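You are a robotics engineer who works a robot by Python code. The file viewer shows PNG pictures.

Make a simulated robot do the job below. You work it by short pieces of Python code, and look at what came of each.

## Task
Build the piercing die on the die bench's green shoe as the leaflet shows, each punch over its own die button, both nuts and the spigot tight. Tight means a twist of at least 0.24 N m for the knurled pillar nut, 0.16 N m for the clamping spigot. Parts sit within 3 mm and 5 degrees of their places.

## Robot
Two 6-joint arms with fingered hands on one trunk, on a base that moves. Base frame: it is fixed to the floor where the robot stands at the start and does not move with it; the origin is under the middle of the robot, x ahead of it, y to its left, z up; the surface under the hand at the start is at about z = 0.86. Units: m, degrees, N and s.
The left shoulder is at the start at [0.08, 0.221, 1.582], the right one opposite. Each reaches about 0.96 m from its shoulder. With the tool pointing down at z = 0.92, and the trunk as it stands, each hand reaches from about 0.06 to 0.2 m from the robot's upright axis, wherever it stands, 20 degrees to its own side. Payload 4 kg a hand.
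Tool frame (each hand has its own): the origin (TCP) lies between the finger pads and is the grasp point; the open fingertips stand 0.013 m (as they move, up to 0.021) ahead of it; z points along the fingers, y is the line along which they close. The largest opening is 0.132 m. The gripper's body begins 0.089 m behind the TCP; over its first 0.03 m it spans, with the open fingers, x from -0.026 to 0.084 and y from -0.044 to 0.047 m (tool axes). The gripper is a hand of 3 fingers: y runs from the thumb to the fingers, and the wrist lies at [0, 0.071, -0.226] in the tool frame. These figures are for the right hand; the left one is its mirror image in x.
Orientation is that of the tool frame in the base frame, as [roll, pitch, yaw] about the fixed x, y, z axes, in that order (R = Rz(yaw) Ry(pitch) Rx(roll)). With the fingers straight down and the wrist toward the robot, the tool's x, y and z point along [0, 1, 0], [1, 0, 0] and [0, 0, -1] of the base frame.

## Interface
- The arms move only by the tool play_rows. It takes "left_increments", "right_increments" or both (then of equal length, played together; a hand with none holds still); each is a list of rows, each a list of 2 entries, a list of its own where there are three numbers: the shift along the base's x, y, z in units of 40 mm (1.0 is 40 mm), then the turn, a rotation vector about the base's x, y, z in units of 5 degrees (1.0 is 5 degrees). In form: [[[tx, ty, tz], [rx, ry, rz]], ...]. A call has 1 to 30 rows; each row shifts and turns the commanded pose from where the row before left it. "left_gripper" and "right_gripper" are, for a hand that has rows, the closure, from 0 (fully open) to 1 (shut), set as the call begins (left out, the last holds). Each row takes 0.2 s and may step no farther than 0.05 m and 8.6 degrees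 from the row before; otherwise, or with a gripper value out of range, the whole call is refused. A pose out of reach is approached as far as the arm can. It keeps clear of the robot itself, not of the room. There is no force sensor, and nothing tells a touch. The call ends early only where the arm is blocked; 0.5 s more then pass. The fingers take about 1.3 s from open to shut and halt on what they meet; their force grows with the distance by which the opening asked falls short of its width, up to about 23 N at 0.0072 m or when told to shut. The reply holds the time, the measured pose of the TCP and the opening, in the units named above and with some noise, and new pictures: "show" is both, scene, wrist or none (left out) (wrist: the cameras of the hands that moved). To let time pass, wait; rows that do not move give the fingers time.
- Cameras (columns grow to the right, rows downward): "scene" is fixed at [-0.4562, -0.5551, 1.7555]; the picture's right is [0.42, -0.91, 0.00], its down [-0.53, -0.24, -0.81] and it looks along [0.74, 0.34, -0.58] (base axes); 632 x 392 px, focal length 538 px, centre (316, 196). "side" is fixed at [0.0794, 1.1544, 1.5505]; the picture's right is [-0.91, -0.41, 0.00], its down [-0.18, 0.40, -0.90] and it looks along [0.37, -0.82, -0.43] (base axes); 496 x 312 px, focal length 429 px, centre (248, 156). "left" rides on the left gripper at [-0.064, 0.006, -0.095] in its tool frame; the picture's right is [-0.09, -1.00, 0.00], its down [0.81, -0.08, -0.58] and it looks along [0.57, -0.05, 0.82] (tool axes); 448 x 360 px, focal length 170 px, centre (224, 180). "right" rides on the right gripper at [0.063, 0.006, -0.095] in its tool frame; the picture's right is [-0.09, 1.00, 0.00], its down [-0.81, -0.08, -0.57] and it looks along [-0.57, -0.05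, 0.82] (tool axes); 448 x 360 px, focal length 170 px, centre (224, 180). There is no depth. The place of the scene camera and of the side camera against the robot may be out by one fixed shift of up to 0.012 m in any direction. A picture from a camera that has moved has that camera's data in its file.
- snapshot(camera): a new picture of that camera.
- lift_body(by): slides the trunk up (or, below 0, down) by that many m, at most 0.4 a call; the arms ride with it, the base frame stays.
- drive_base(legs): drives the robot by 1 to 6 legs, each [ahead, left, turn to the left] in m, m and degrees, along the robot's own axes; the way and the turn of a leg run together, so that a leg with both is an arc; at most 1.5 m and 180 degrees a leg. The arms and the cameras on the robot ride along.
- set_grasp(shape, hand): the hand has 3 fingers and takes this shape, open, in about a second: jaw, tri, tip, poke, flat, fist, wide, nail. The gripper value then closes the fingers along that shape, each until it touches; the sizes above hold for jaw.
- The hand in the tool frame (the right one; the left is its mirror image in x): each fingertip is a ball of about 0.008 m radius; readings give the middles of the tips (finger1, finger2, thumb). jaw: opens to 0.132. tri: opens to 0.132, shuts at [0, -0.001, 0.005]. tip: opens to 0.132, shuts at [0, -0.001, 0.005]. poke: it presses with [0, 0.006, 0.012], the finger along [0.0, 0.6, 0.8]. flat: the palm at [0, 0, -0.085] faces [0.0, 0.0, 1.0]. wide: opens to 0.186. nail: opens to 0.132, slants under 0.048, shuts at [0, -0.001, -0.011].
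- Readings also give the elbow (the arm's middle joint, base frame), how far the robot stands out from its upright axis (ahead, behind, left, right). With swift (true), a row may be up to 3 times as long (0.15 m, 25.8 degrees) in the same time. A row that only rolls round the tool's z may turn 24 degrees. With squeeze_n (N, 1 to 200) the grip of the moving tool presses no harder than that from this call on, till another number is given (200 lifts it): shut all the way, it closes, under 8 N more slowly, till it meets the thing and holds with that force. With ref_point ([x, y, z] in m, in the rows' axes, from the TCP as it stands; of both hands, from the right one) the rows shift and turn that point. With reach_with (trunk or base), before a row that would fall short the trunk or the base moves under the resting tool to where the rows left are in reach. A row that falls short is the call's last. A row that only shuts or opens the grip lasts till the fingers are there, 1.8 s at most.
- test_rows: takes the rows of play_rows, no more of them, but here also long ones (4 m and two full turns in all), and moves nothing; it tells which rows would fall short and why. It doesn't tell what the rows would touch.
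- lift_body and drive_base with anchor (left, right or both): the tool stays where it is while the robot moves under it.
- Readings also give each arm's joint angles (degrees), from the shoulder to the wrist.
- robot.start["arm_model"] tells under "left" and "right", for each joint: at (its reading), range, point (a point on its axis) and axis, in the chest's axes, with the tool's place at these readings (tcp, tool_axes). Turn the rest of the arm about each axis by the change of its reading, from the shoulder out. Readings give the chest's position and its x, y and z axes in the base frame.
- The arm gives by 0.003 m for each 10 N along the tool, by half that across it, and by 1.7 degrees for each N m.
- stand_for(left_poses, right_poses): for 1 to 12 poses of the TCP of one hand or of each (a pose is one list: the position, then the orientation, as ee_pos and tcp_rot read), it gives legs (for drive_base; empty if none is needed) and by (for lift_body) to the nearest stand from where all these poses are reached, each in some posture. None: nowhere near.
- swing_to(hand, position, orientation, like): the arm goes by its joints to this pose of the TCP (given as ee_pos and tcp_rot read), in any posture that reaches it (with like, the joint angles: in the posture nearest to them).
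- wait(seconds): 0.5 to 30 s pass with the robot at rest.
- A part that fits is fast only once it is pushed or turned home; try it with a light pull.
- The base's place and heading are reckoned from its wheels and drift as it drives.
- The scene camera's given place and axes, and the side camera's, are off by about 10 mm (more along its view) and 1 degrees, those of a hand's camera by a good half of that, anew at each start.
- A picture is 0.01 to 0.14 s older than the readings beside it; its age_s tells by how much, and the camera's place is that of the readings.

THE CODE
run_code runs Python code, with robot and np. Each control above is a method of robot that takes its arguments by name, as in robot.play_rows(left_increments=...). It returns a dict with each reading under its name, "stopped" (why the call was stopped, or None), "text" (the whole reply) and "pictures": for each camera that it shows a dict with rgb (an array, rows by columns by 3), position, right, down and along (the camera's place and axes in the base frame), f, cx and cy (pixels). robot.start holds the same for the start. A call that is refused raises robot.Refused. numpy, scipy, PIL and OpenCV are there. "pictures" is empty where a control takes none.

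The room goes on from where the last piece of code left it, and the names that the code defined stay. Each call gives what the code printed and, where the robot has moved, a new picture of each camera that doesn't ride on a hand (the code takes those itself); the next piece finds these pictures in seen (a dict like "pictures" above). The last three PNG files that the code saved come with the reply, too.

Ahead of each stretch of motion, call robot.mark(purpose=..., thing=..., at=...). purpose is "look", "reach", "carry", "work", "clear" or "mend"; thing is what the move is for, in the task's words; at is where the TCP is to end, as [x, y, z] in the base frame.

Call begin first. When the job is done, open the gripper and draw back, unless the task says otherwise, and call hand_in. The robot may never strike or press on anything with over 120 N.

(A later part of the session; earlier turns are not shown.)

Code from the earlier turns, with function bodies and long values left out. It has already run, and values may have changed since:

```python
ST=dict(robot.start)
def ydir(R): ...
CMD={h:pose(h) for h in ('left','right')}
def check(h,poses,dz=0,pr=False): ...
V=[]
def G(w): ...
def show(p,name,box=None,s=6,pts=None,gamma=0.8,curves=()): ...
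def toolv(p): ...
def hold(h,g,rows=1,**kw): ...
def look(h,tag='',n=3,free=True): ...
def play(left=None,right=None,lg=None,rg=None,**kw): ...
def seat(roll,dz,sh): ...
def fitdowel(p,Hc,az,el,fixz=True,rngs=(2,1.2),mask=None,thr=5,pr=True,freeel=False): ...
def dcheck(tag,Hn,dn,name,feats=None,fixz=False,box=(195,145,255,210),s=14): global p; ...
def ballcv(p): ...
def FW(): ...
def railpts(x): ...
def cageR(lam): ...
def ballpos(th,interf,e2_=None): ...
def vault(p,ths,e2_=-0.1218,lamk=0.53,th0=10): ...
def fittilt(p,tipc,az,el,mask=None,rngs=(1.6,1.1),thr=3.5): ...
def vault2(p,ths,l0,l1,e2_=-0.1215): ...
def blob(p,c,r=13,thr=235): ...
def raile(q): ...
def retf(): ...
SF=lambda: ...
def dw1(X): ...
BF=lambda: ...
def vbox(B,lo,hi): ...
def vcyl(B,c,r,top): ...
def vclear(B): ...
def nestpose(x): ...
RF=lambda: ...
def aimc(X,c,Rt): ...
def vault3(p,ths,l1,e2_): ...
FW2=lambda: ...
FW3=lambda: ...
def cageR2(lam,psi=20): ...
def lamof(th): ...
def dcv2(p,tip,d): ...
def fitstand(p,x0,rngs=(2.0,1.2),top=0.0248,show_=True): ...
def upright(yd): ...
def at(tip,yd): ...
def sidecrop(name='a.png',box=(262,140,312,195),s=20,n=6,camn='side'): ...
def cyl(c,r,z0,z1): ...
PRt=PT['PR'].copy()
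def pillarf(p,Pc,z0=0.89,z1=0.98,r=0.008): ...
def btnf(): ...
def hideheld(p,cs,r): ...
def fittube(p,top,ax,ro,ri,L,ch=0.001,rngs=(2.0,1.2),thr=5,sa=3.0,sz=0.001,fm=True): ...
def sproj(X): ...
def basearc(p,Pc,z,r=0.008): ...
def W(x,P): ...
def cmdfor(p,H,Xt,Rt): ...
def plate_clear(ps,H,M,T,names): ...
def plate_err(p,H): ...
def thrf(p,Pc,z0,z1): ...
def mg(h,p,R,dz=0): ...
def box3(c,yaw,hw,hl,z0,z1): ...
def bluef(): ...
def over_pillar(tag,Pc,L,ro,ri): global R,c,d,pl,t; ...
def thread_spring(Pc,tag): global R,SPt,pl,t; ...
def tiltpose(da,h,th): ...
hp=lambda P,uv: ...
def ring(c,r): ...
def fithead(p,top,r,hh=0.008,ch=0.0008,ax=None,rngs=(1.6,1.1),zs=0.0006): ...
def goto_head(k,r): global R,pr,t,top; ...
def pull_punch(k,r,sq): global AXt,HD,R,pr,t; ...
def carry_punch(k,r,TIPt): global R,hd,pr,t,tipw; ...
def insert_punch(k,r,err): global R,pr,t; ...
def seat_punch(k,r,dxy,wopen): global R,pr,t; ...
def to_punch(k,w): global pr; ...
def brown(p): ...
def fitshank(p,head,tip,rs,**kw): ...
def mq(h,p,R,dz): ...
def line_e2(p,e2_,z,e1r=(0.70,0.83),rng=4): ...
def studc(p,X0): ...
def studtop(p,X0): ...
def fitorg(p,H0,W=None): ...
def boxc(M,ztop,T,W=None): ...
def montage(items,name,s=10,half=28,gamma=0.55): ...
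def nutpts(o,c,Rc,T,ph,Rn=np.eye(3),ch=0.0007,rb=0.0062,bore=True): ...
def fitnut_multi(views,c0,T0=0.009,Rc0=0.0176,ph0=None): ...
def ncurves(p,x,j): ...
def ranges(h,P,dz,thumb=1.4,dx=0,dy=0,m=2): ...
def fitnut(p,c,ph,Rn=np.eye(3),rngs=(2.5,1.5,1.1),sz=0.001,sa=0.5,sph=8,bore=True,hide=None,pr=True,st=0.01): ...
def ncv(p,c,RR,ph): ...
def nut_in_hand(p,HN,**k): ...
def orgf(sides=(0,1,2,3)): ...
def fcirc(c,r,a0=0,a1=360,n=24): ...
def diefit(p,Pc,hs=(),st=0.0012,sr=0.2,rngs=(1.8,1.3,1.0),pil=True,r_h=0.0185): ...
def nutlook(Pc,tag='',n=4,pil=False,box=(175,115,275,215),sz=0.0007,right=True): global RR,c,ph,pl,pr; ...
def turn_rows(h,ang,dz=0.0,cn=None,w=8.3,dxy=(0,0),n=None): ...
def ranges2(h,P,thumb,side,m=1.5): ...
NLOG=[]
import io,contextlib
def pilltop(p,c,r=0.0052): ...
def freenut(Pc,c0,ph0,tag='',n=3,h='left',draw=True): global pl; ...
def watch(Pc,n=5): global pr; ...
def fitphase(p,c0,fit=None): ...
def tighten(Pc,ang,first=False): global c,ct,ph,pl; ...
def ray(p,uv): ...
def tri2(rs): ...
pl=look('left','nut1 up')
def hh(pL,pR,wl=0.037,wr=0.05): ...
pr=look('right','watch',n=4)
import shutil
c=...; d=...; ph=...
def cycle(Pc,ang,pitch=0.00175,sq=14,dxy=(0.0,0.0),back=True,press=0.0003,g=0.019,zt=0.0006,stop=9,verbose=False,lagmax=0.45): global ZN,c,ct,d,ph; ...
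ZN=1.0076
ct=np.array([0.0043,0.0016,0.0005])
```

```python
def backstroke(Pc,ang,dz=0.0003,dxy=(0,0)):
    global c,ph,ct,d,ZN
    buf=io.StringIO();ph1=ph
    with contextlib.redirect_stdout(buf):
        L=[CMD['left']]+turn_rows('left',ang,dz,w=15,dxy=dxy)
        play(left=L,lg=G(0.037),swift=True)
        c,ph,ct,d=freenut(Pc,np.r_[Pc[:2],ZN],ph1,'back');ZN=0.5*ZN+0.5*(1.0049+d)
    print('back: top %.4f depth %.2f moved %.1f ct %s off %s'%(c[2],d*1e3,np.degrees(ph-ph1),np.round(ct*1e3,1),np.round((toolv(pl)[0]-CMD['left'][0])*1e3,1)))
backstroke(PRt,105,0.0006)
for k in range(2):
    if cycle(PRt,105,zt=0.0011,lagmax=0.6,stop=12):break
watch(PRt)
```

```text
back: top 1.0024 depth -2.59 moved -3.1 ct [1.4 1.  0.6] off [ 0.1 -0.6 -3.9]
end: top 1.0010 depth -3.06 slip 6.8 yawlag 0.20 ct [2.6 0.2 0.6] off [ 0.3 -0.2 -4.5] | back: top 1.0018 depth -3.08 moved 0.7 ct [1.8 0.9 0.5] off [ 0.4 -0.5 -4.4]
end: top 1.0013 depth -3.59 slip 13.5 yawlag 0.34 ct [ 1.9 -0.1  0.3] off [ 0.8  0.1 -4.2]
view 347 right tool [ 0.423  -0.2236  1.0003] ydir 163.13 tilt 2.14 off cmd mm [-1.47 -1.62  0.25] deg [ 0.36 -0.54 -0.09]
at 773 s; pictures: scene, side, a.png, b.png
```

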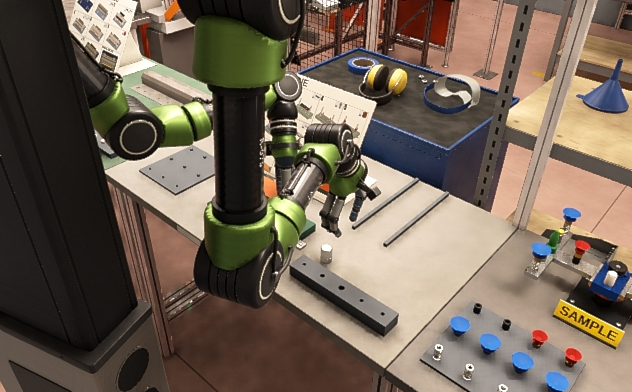

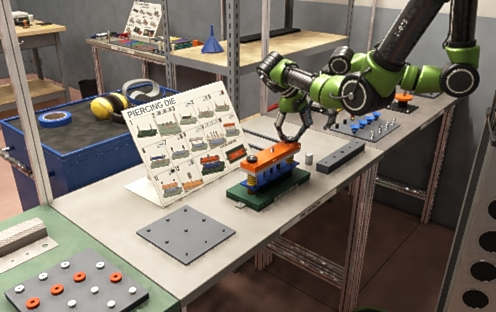

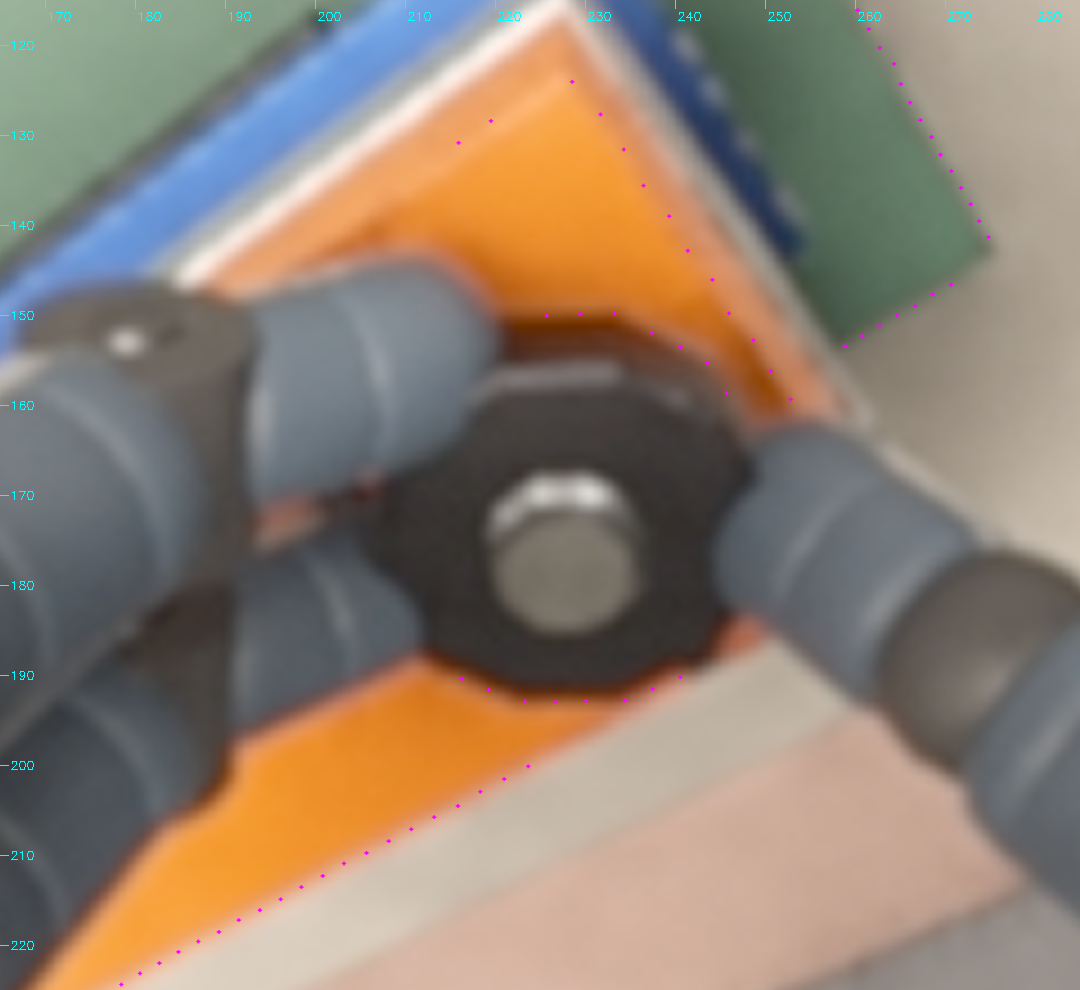

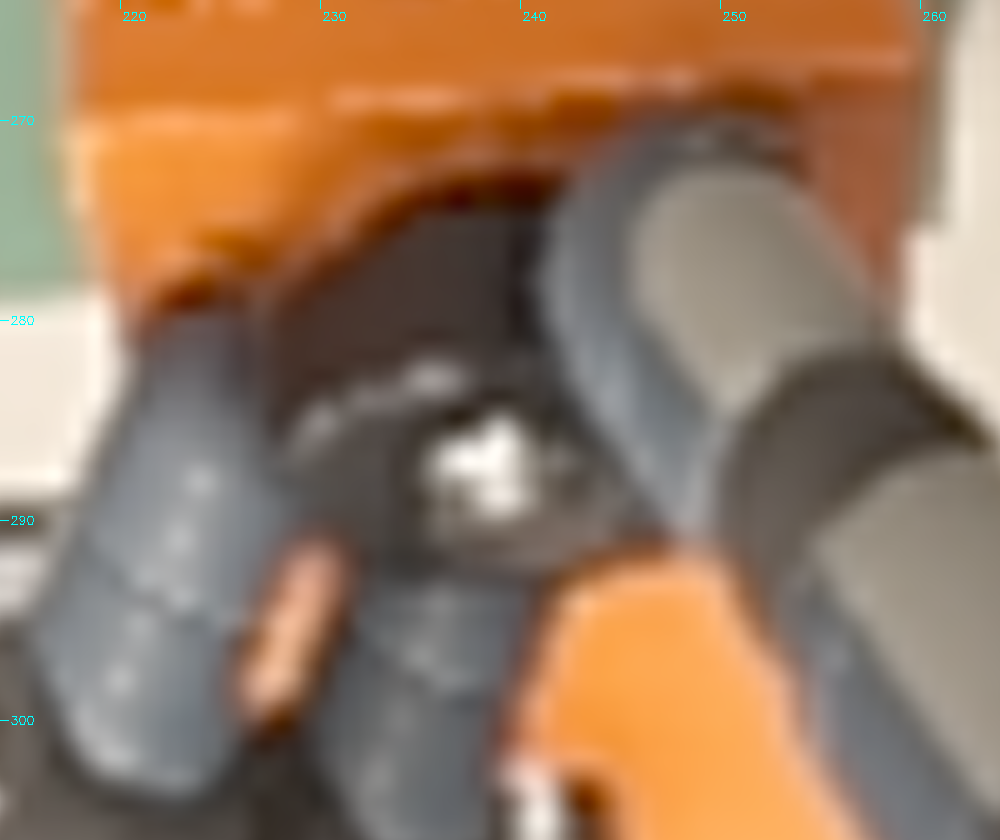

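```python
for p in V[266:]:
    if p['h']=='left' and p['st']['left_grip_width']<0.031:
        print(p['i'],p.get('tag'),np.round(toolv(p)[0][2],4),p['st']['left_ee_pos'][2],p['st']['left_grip_width'],np.round(np.array(p['st']['left_fingertips'])[:,1:]*1e3,1).tolist())
```

```text
266 nut on PL 1.0084 1.0083 0.0253 [[19.7, 3.8], [19.9, 4.5], [-20.6, 4.1]]
268 stroke1 1.0081 1.0074 0.0276 [[19.0, 4.5], [19.9, 4.5], [-20.7, 2.5]]
271 stroke end 1.0075 1.0063 0.0268 [[20.3, 4.9], [21.5, 5.1], [-19.9, 3.0]]
273 stroke end 1.0073 1.0083 0.0272 [[19.3, 4.6], [20.8, 5.1], [-20.9, 2.6]]
275 stroke end 1.0068 1.0065 0.0266 [[18.1, 3.9], [21.5, 5.2], [-19.9, 2.4]]
277 stroke end 1.0052 1.0044 0.0245 [[19.1, 5.4], [21.1, 5.0], [-19.8, 4.7]]
279 stroke end 1.0057 1.0066 0.0263 [[20.9, 4.2], [20.6, 6.1], [-21.4, 3.9]]
281 stroke end 1.0053 1.0038 0.0273 [[19.7, 4.3], [20.3, 4.9], [-20.7, 2.6]]
283 stroke end 1.004 1.0042 0.0252 [[18.9, 5.0], [21.4, 5.1], [-20.0, 2.9]]
285 stroke end 1.004 1.0029 0.0253 [[18.1, 5.1], [20.6, 5.0], [-19.9, 3.0]]
287 stroke end 1.0032 1.0023 0.0271 [[19.9, 5.2], [20.6, 5.3], [-20.6, 3.1]]
289 stroke end 1.0032 1.0029 0.0272 [[19.3, 4.8], [20.6, 5.4], [-21.4, 3.2]]
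291 stroke end 1.0027 1.0015 0.0276 [[19.6, 5.4], [20.1, 4.8], [-22.2, 3.4]]
294 stroke end 1.0025 1.0029 0.0273 [[18.9, 3.8], [20.7, 4.8], [-20.3, 3.5]]
296 stroke end 1.0018 1.0009 0.027 [[17.7, 4.6], [21.0, 4.8], [-20.4, 3.3]]
298 stroke end 1.0016 1.0013 0.0258 [[16.9, 4.1], [19.5, 5.7], [-19.7, 3.0]]
301 tighten 1.0011 1.0011 0.0248 [[17.0, 3.8], [17.1, 4.3], [-18.2, 1.6]]
302 tighten 0.9998 1.0008 0.0247 [[17.0, 3.8], [16.0, 3.6], [-18.2, 1.6]]
308 nut1 held 0.8824 0.8824 0.0261 [[17.9, 4.7], [20.2, 5.4], [-22.1, 2.2]]
309 nut1 up 0.9088 0.9093 0.026 [[17.9, 4.7], [20.2, 5.4], [-22.1, 2.2]]
311 nut over PR 1.0314 1.0327 0.0264 [[17.9, 4.7], [20.2, 5.4], [-22.1, 2.2]]
313 nut at PR 1.0209 1.022 0.0264 [[17.9, 4.7], [20.2, 5.4], [-22.1, 2.2]]
315 nut on PR 1.0157 1.0158 0.0264 [[17.9, 4.7], [20.2, 5.4], [-22.1, 2.2]]
316 nut on PR 1.0083 1.0088 0.026 [[17.0, 5.5], [20.2, 5.4], [-22.1, 2.2]]
318 stroke1 1.0077 1.0079 0.0258 [[16.1, 4.9], [19.1, 4.2], [-22.2, 4.0]]
320 stroke end 1.0076 1.0081 0.0261 [[18.0, 3.7], [22.3, 6.2], [-20.2, 3.1]]
322 stroke end 1.006 1.0077 0.0271 [[19.9, 5.7], [20.2, 4.8], [-20.7, 3.2]]
324 stroke end 1.006 1.0061 0.0261 [[19.0, 5.4], [19.8, 5.2], [-20.6, 2.8]]
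326 stroke end 1.0048 1.0058 0.0261 [[18.2, 5.4], [21.5, 4.8], [-20.2, 2.5]]
328 stroke end 1.0047 1.0045 0.027 [[20.7, 5.4], [20.6, 5.0], [-20.8, 3.3]]
330 stroke end 1.0046 1.0056 0.0269 [[19.5, 3.4], [20.8, 4.8], [-20.7, 4.3]]
332 stroke end 1.004 1.0055 0.0265 [[18.0, 5.5], [20.3, 4.8], [-21.2, 3.1]]
334 stroke end 1.0033 1.0041 0.0274 [[18.5, 4.4], [21.7, 5.0], [-20.1, 2.6]]
336 stroke end 1.0026 1.0031 0.0264 [[19.8, 5.3], [20.9, 4.9], [-20.9, 3.1]]
338 stroke end 1.0018 1.002 0.0272 [[18.6, 3.6], [20.7, 4.6], [-20.5, 4.1]]
341 stroke end 1.002 1.0012 0.0196 [[15.0, 5.0], [19.1, 5.6], [-18.0, 4.0]]
344 stroke end 1.0016 1.0025 0.0193 [[14.6, 3.9], [18.3, 5.4], [-19.2, 3.9]]
346 stroke end 1.0016 1.0028 0.0203 [[15.1, 4.9], [17.5, 5.7], [-19.7, 3.1]]
at 773 s; pictures: none, as the robot has not moved
```

```python
backstroke(PRt,105,-0.0002)
def tighten(Pc,ang,first=False,dxy=(0,0)):
    global c,ph,ct,pl
    h='left';yd0=ydir(toolv(pl)[1]);ph0=ph
    L=([CMD[h]] if first else [])+turn_rows(h,-ang,0,w=6,dxy=dxy)
    assert check(h,L)>1
    play(left=L,lg=1.0 if first else None,squeeze_n=200)
    pl=look(h,'tighten',n=3);e=diefit(pl,Pc,[c-[0,0,0.002],c-[0,0,0.009]],pil=False)
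    c,RR,ph,ee,_=fitphase(pl,np.r_[Pc[:2],1.001]);t,R=toolv(pl);ct=R.T@(c-t)
    dn=(np.degrees(ph0-ph)+2.5)%30-2.5;lag=ydir(R)-ydir(CMD[h][1])
    print('hand turned %.1f nut turned %.1f yawlag %.2f top %.4f depth %.2f ct %s'%(yd0-ydir(R),dn,lag,c[2],pilltop(pl,c)*1e3,np.round(ct*1e3,1)),np.round(np.array(ST['left_fingertips'])*1e3,1).tolist())
    show(pl,'a.png',(165,115,285,225),9,gamma=0.6,pts=ee);return dn,lag
shutil.copy('a.png','b.png')
tighten(PRt,26,True)
```

```text
back: top 1.0016 depth -3.60 moved -1.1 ct [2.7 0.9 0.1] off [ 1.1  0.2 -4. ]
left t=778.1 pos [ 0.4702 -0.0528  1.0028] err mm [-0.9  0.2 -2.8] deg [-0.16  0.15  0.4 ] w 0.0208 q [-30.1   6.5  92.5  24.9 -69.2 138.4] chest z 1.5833
view 349 left tool [ 0.4703 -0.0522  1.0022] ydir 110.96 tilt 1.39 off cmd mm [-0.8   0.84 -3.49] deg [-0.1   0.18  0.47]
fitview d mm [ 0.52 -0.28 -0.58] +- [0.3  0.6  0.25] deg [0.15 0.25 0.05] | per feat (n,mean,med): [(39, -0.07, 0.12), (15, -0.02, 0.02), (2, -0.87, 0.87), (25, -0.05, 0.01), (32, -0.01, 0.01)]
hand turned 25.8 nut turned 8.3 yawlag 0.50 top 1.0011 depth -3.42 ct [ 1.5 -0.9  0.7] [[-12.3, 11.9, 5.2], [11.9, 13.3, 4.8], [0.3, -18.9, 1.8]]
at 778 s; pictures: scene, side, b.png, a.png
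```

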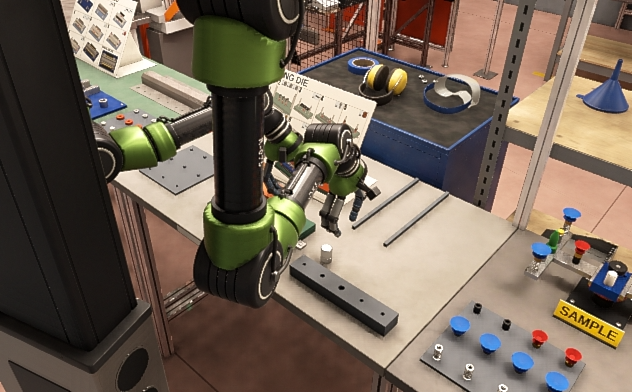

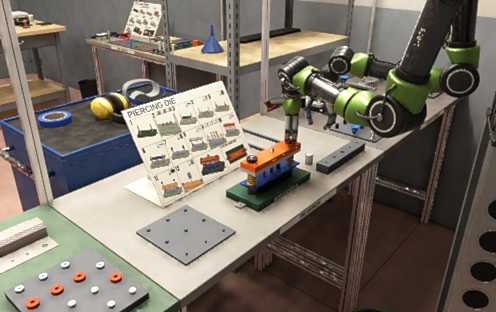

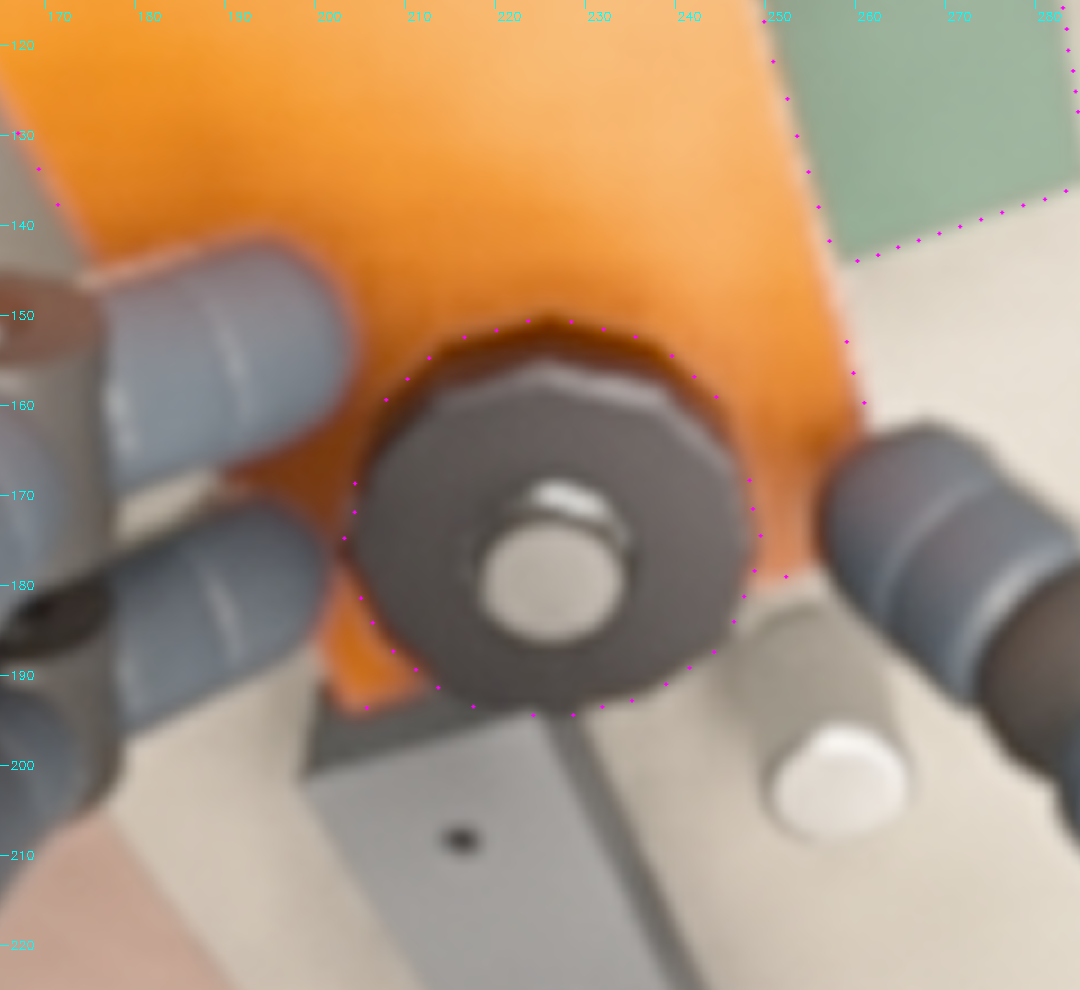

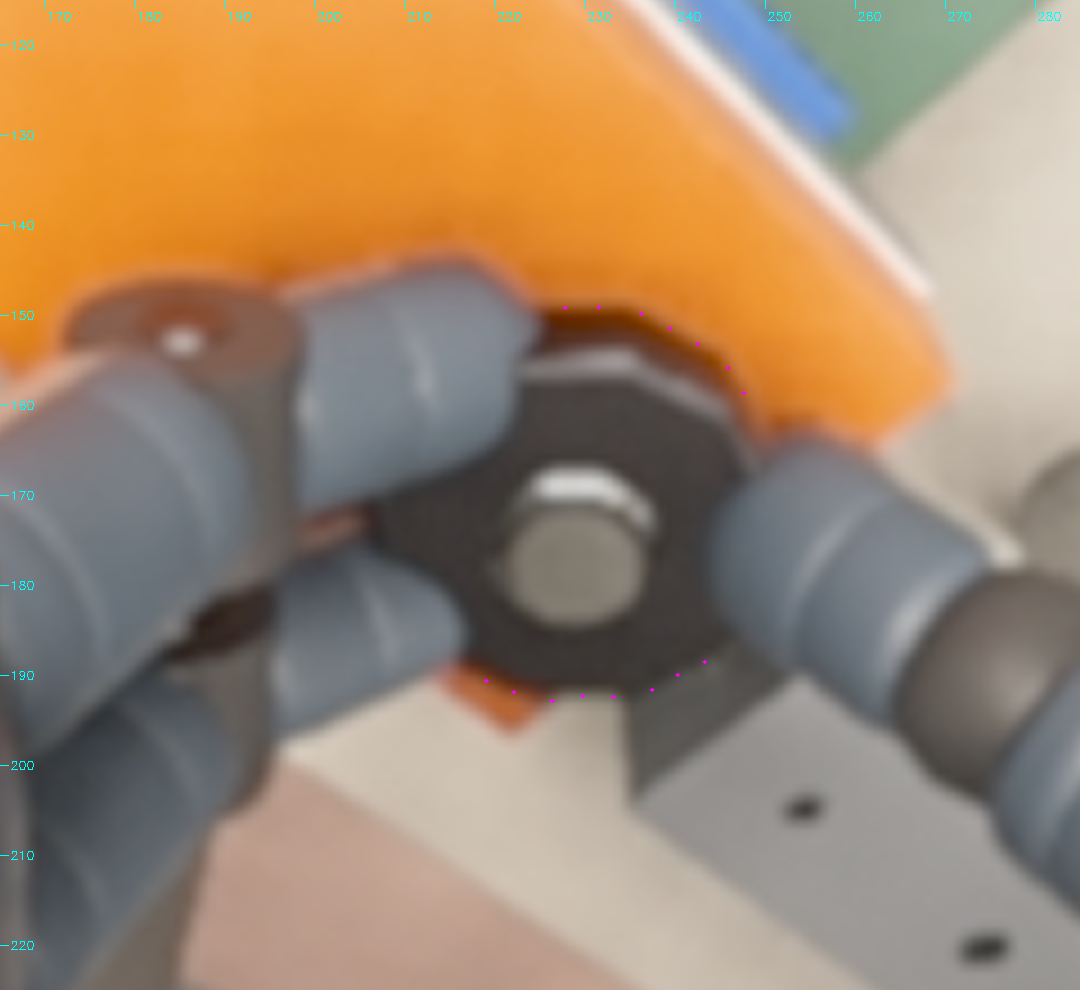

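```python
tighten(PRt,20);watch(PRt)
```

```text
left t=779.7 pos [ 0.4699 -0.052   1.002 ] err mm [-1.   1.6 -3.6] deg [0.1 0.4 0.2] w 0.0183 q [-28.2   9.3  89.   33.8 -79.7 118.4] chest z 1.5833
view 350 left tool [ 0.4698 -0.0519  1.0021] ydir 90.72 tilt 1.57 off cmd mm [-1.08  1.68 -3.54] deg [0.11 0.4  0.23]
fitview d mm [ 1.38 -0.79 -0.42] +- [0.33 0.5  0.29] deg [ 0.28  0.21 -0.06] | per feat (n,mean,med): [(50, -0.08, 0.13), (17, -0.13, 0.13), (5, -0.73, 0.75), (52, -0.07, 0.12), (26, -0.03, 0.11)]
hand turned 20.3 nut turned 22.7 yawlag 0.16 top 1.0009 depth -3.77 ct [ 1.7 -1.2  1. ] [[-11.4, 10.3, 5.6], [11.8, 12.8, 5.2], [0.3, -18.9, 1.8]]
view 351 right tool [ 0.4227 -0.2224  0.9992] ydir 163.19 tilt 2.08 off cmd mm [-1.74 -0.4  -0.79] deg [ 0.34 -0.6  -0.03]
at 780 s; pictures: scene, side, a.png, b.png
```

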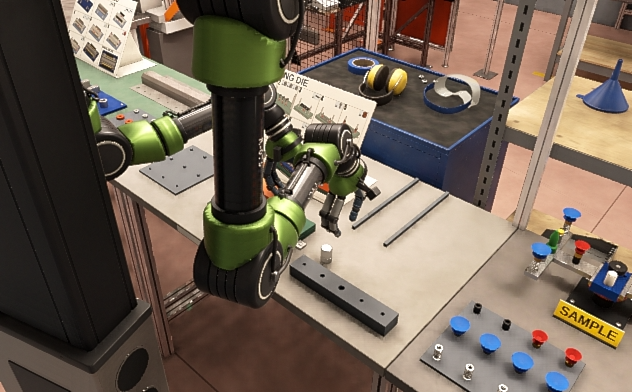

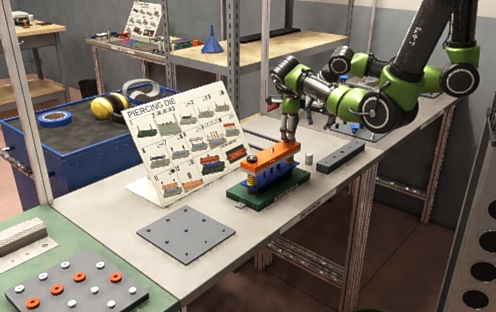

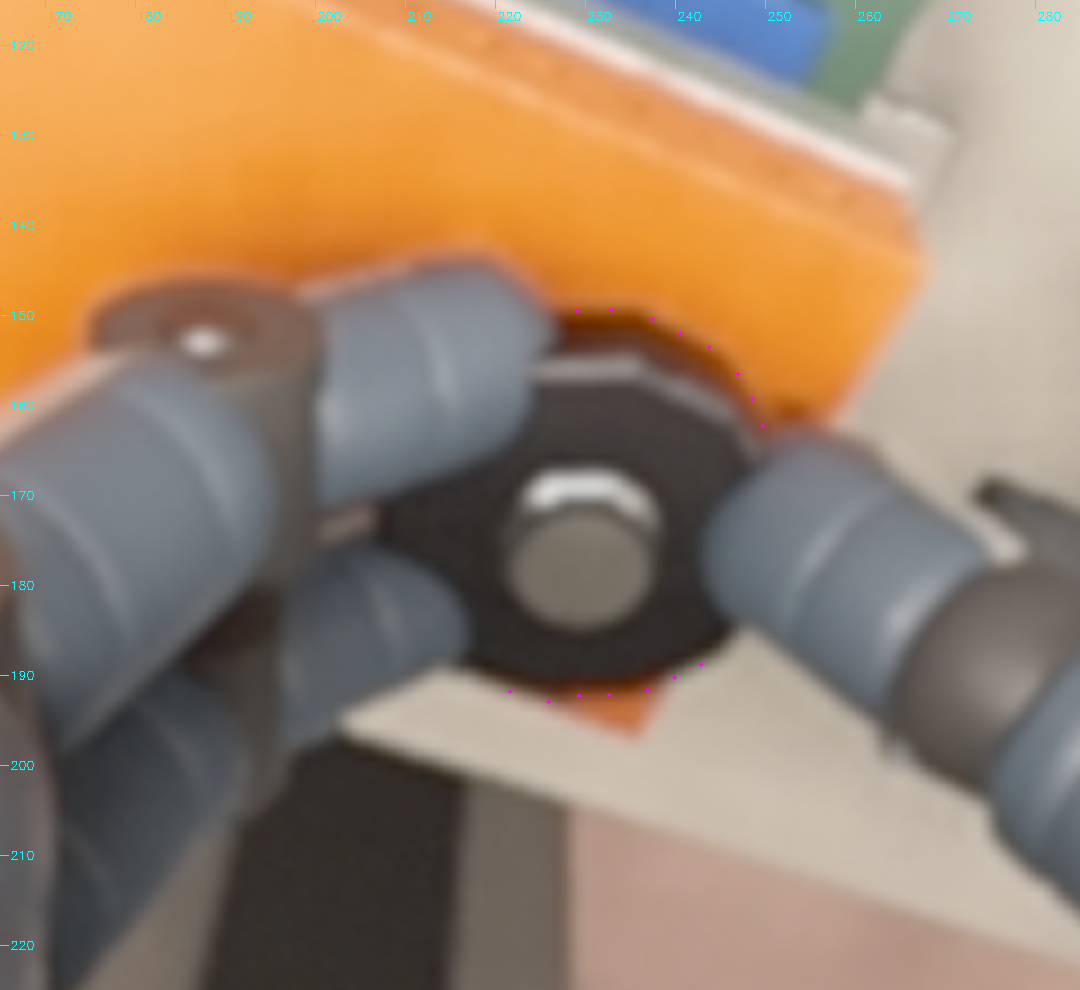

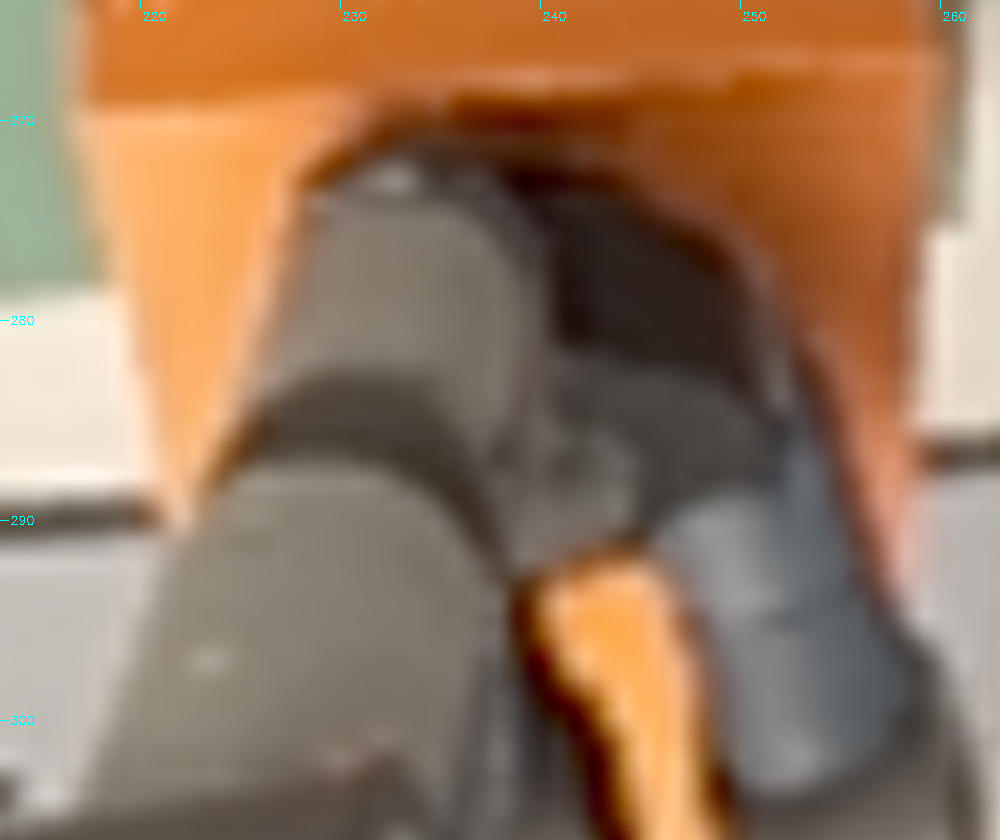

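```python
dn,lag=tighten(PRt,20)
if lag<0.5:dn,lag=tighten(PRt,19)
watch(PRt)
```

```text
left t=781.7 pos [ 0.4697 -0.0524  1.0019] err mm [-0.8  1.7 -3.7] deg [0.32 0.31 0.5 ] w 0.0181 q [-27.4  12.7  84.6  38.1 -90.9 101.3] chest z 1.5833
view 352 left tool [ 0.4702 -0.0522  1.0022] ydir 70.97 tilt 1.58 off cmd mm [-0.27  1.88 -3.49] deg [0.26 0.35 0.48]
fitview d mm [ 0.72 -0.61 -1.25] +- [0.34 0.29 0.33] deg [0.24 0.16 0.  ] | per feat (n,mean,med): [(84, -0.06, 0.12), (14, 0.02, 0.02), (23, -0.22, 0.13), (8, -0.27, 0.17), (56, -0.11, 0.18), (23, -0.09, 0.12)]
hand turned 19.7 nut turned 19.3 yawlag 0.46 top 1.0008 depth -3.82 ct [ 0.9 -1.2  0.4] [[-11.5, 10.5, 5.5], [11.8, 12.8, 5.2], [0.3, -18.9, 1.8]]
left t=783.1 pos [ 0.4702 -0.0531  1.0027] err mm [ 0.2  1.3 -2.9] deg [0.34 0.11 0.6 ] w 0.018 q [ -27.5   15.9   80.2   38.6 -101.4   85.8] chest z 1.5809
view 353 left tool [ 0.4708 -0.0529  1.0024] ydir 52.14 tilt 1.58 off cmd mm [ 0.88  1.51 -3.29] deg [0.31 0.14 0.65]
fitview d mm [ 0.66  0.93 -1.14] +- [0.29 0.2  0.3 ] deg [0.04 0.25 0.05] | per feat (n,mean,med): [(84, -0.06, 0.11), (3, 0.11, 0.35), (14, -0.06, 0.11), (40, 0.02, 0.25), (9, 0.02, 0.01), (63, -0.1, 0.12), (7, 0.22, 0.54), (3, -0.48, 0.48)]
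hand turned 18.8 nut turned 16.7 yawlag 0.68 top 1.0006 depth -3.89 ct [ 1.2 -1.5  0.8] [[-11.5, 10.5, 5.5], [11.8, 12.8, 5.2], [0.3, -18.9, 1.8]]
view 354 right tool [ 0.423  -0.2224  0.9991] ydir 163.19 tilt 2.09 off cmd mm [-1.44 -0.4  -0.89] deg [ 0.34 -0.59 -0.03]
at 783 s; pictures: scene, side, a.png, b.png
```

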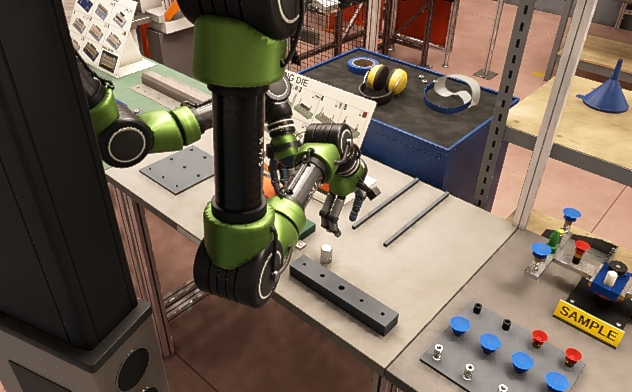

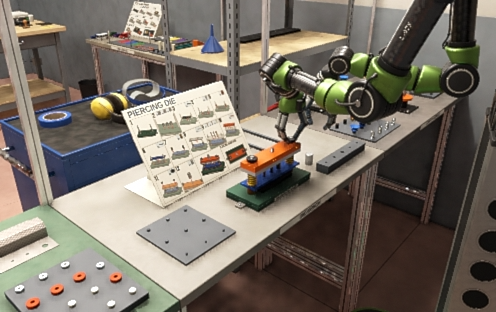

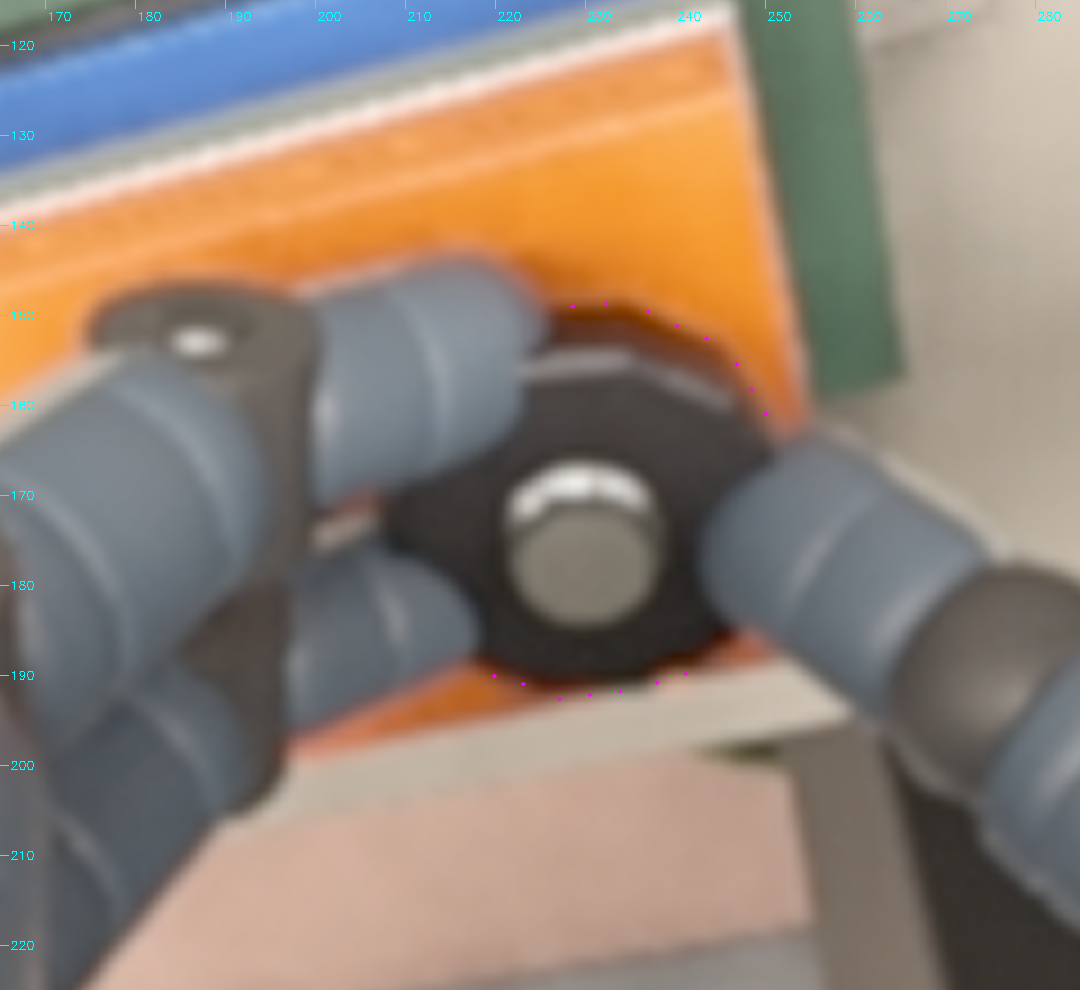

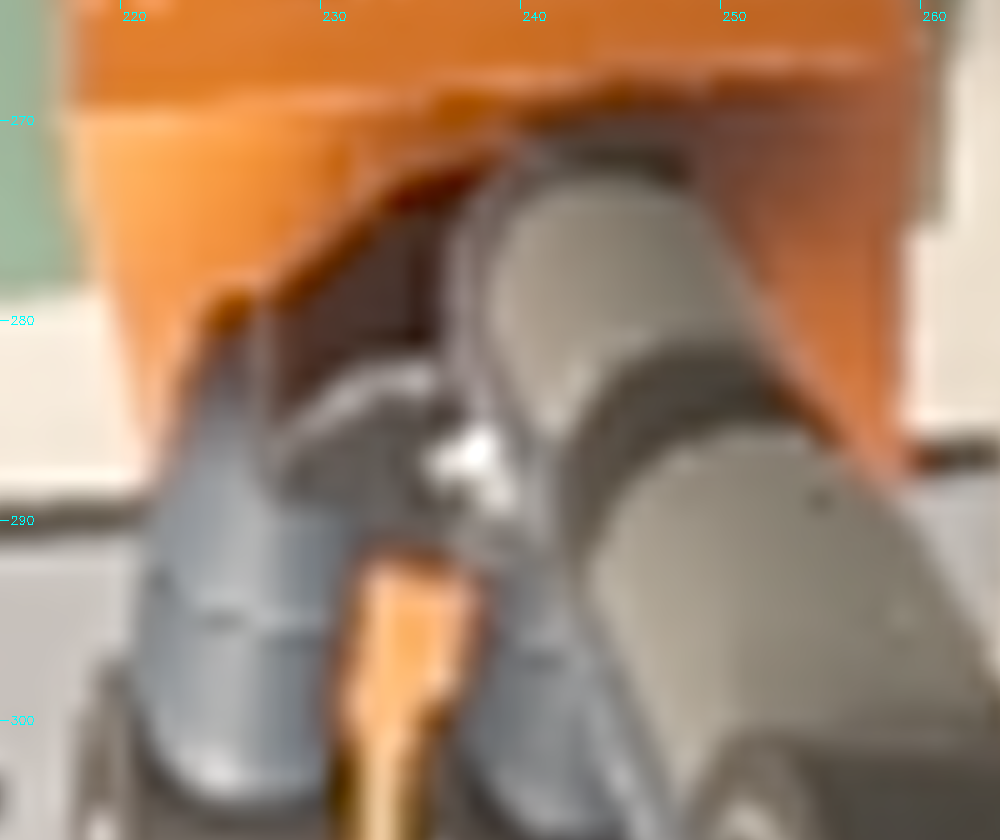

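```python
dn,lag=tighten(PRt,16)
```

```text
left t=784.5 pos [ 0.4702 -0.0533  1.0026] err mm [ 0.7  1.3 -3. ] deg [0.3 0.1 1.1] w 0.018 q [ -28.2   18.7   76.2   36.5 -109.6   72.8] chest z 1.5809
view 355 left tool [ 0.4701 -0.0531  1.0024] ydir 36.58 tilt 1.51 off cmd mm [ 0.68  1.47 -3.29] deg [0.27 0.09 1.08]
fitview d mm [ 0.61  0.69 -0.77] +- [0.56 0.41 0.32] deg [ 0.1   0.05 -0.09] | per feat (n,mean,med): [(84, 0.04, 0.11), (6, -0.33, 0.35), (7, 0.06, 0.06), (36, -0.33, 0.3), (4, -1.0, 0.96), (10, 0.02, 0.01)]
hand turned 15.7 nut turned 14.9 yawlag 0.98 top 1.0008 depth -3.94 ct [ 1.1 -1.6  0.9] [[-11.5, 10.5, 5.5], [11.8, 12.8, 5.2], [0.2, -18.6, 1.9]]
at 785 s; pictures: scene, side, a.png
```

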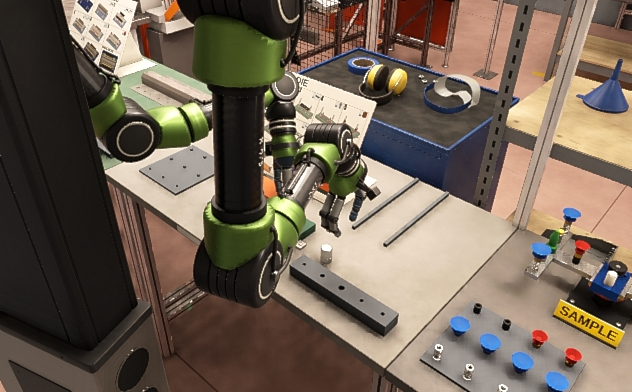

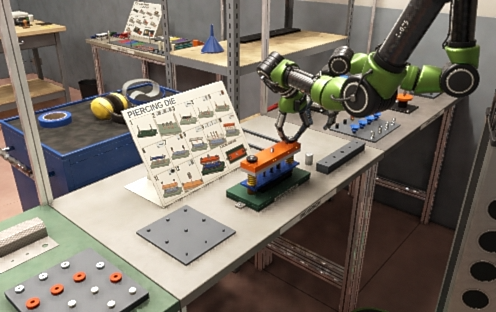

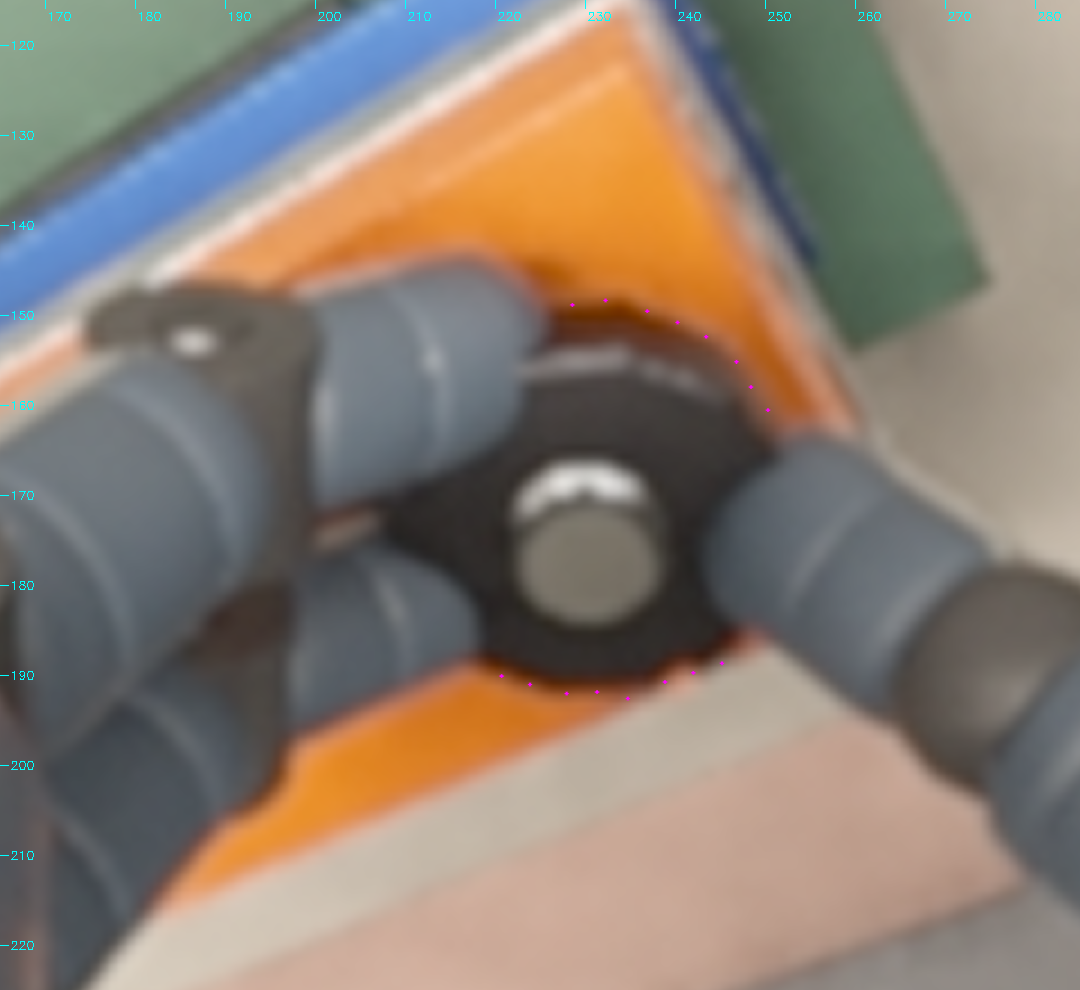

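```python
robot.mark(purpose='clear',thing='second knurled pillar nut',at=[float(x) for x in CMD['left'][0]])
phR=ph
hold('left',G(0.040))
pl=look('left','nut released',n=4);e=diefit(pl,PRt,[c-[0,0,0.002],c-[0,0,0.009]],pil=False,rngs=(2.5,1.6,1.1))
cR,RR,phR2,ee,_=fitphase(pl,np.r_[PRt[:2],1.001]);print(cR,np.degrees(phR)%30,np.degrees(phR2)%30,pilltop(pl,cR))
show(pl,'a.png',(165,115,285,225),9,gamma=0.6,pts=np.r_[e,ee]);watch(PRt);show(pr,'c.png')
```

```text
left t=786.2 pos [ 0.4697 -0.0545  1.0027] err mm [ 0.2  0.1 -2.9] deg [0.32 0.23 0.5 ] w 0.0397 q [ -28.4   18.9   75.9   36.5 -109.7   72.3] chest z 1.5835
view 356 left tool [ 0.4702 -0.0553  1.0025] ydir 36.02 tilt 1.44 off cmd mm [ 0.78 -0.7  -3.13] deg [0.26 0.18 0.53]
fitview d mm [ 1.02 -0.48 -1.44] +- [0.34 0.28 0.27] deg [ 0.28  0.2  -0.1 ] | per feat (n,mean,med): [(84, -0.02, 0.09), (6, -0.18, 0.16), (2, 0.53, 0.53), (37, -0.37, 0.32), (10, -0.26, 0.25), (5, -0.28, 0.35), (26, -0.01, 0.1)]
[ 0.469  -0.0526  1.0007] 1.4790394020725923 3.475347926419327 -0.0038393258613498293
view 357 right tool [ 0.4236 -0.2242  0.9991] ydir 163.18 tilt 2.15 off cmd mm [-0.86 -2.17 -0.89] deg [ 0.36 -0.54 -0.04]
at 786 s; pictures: scene, side, a.png, b.png, c.png
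```

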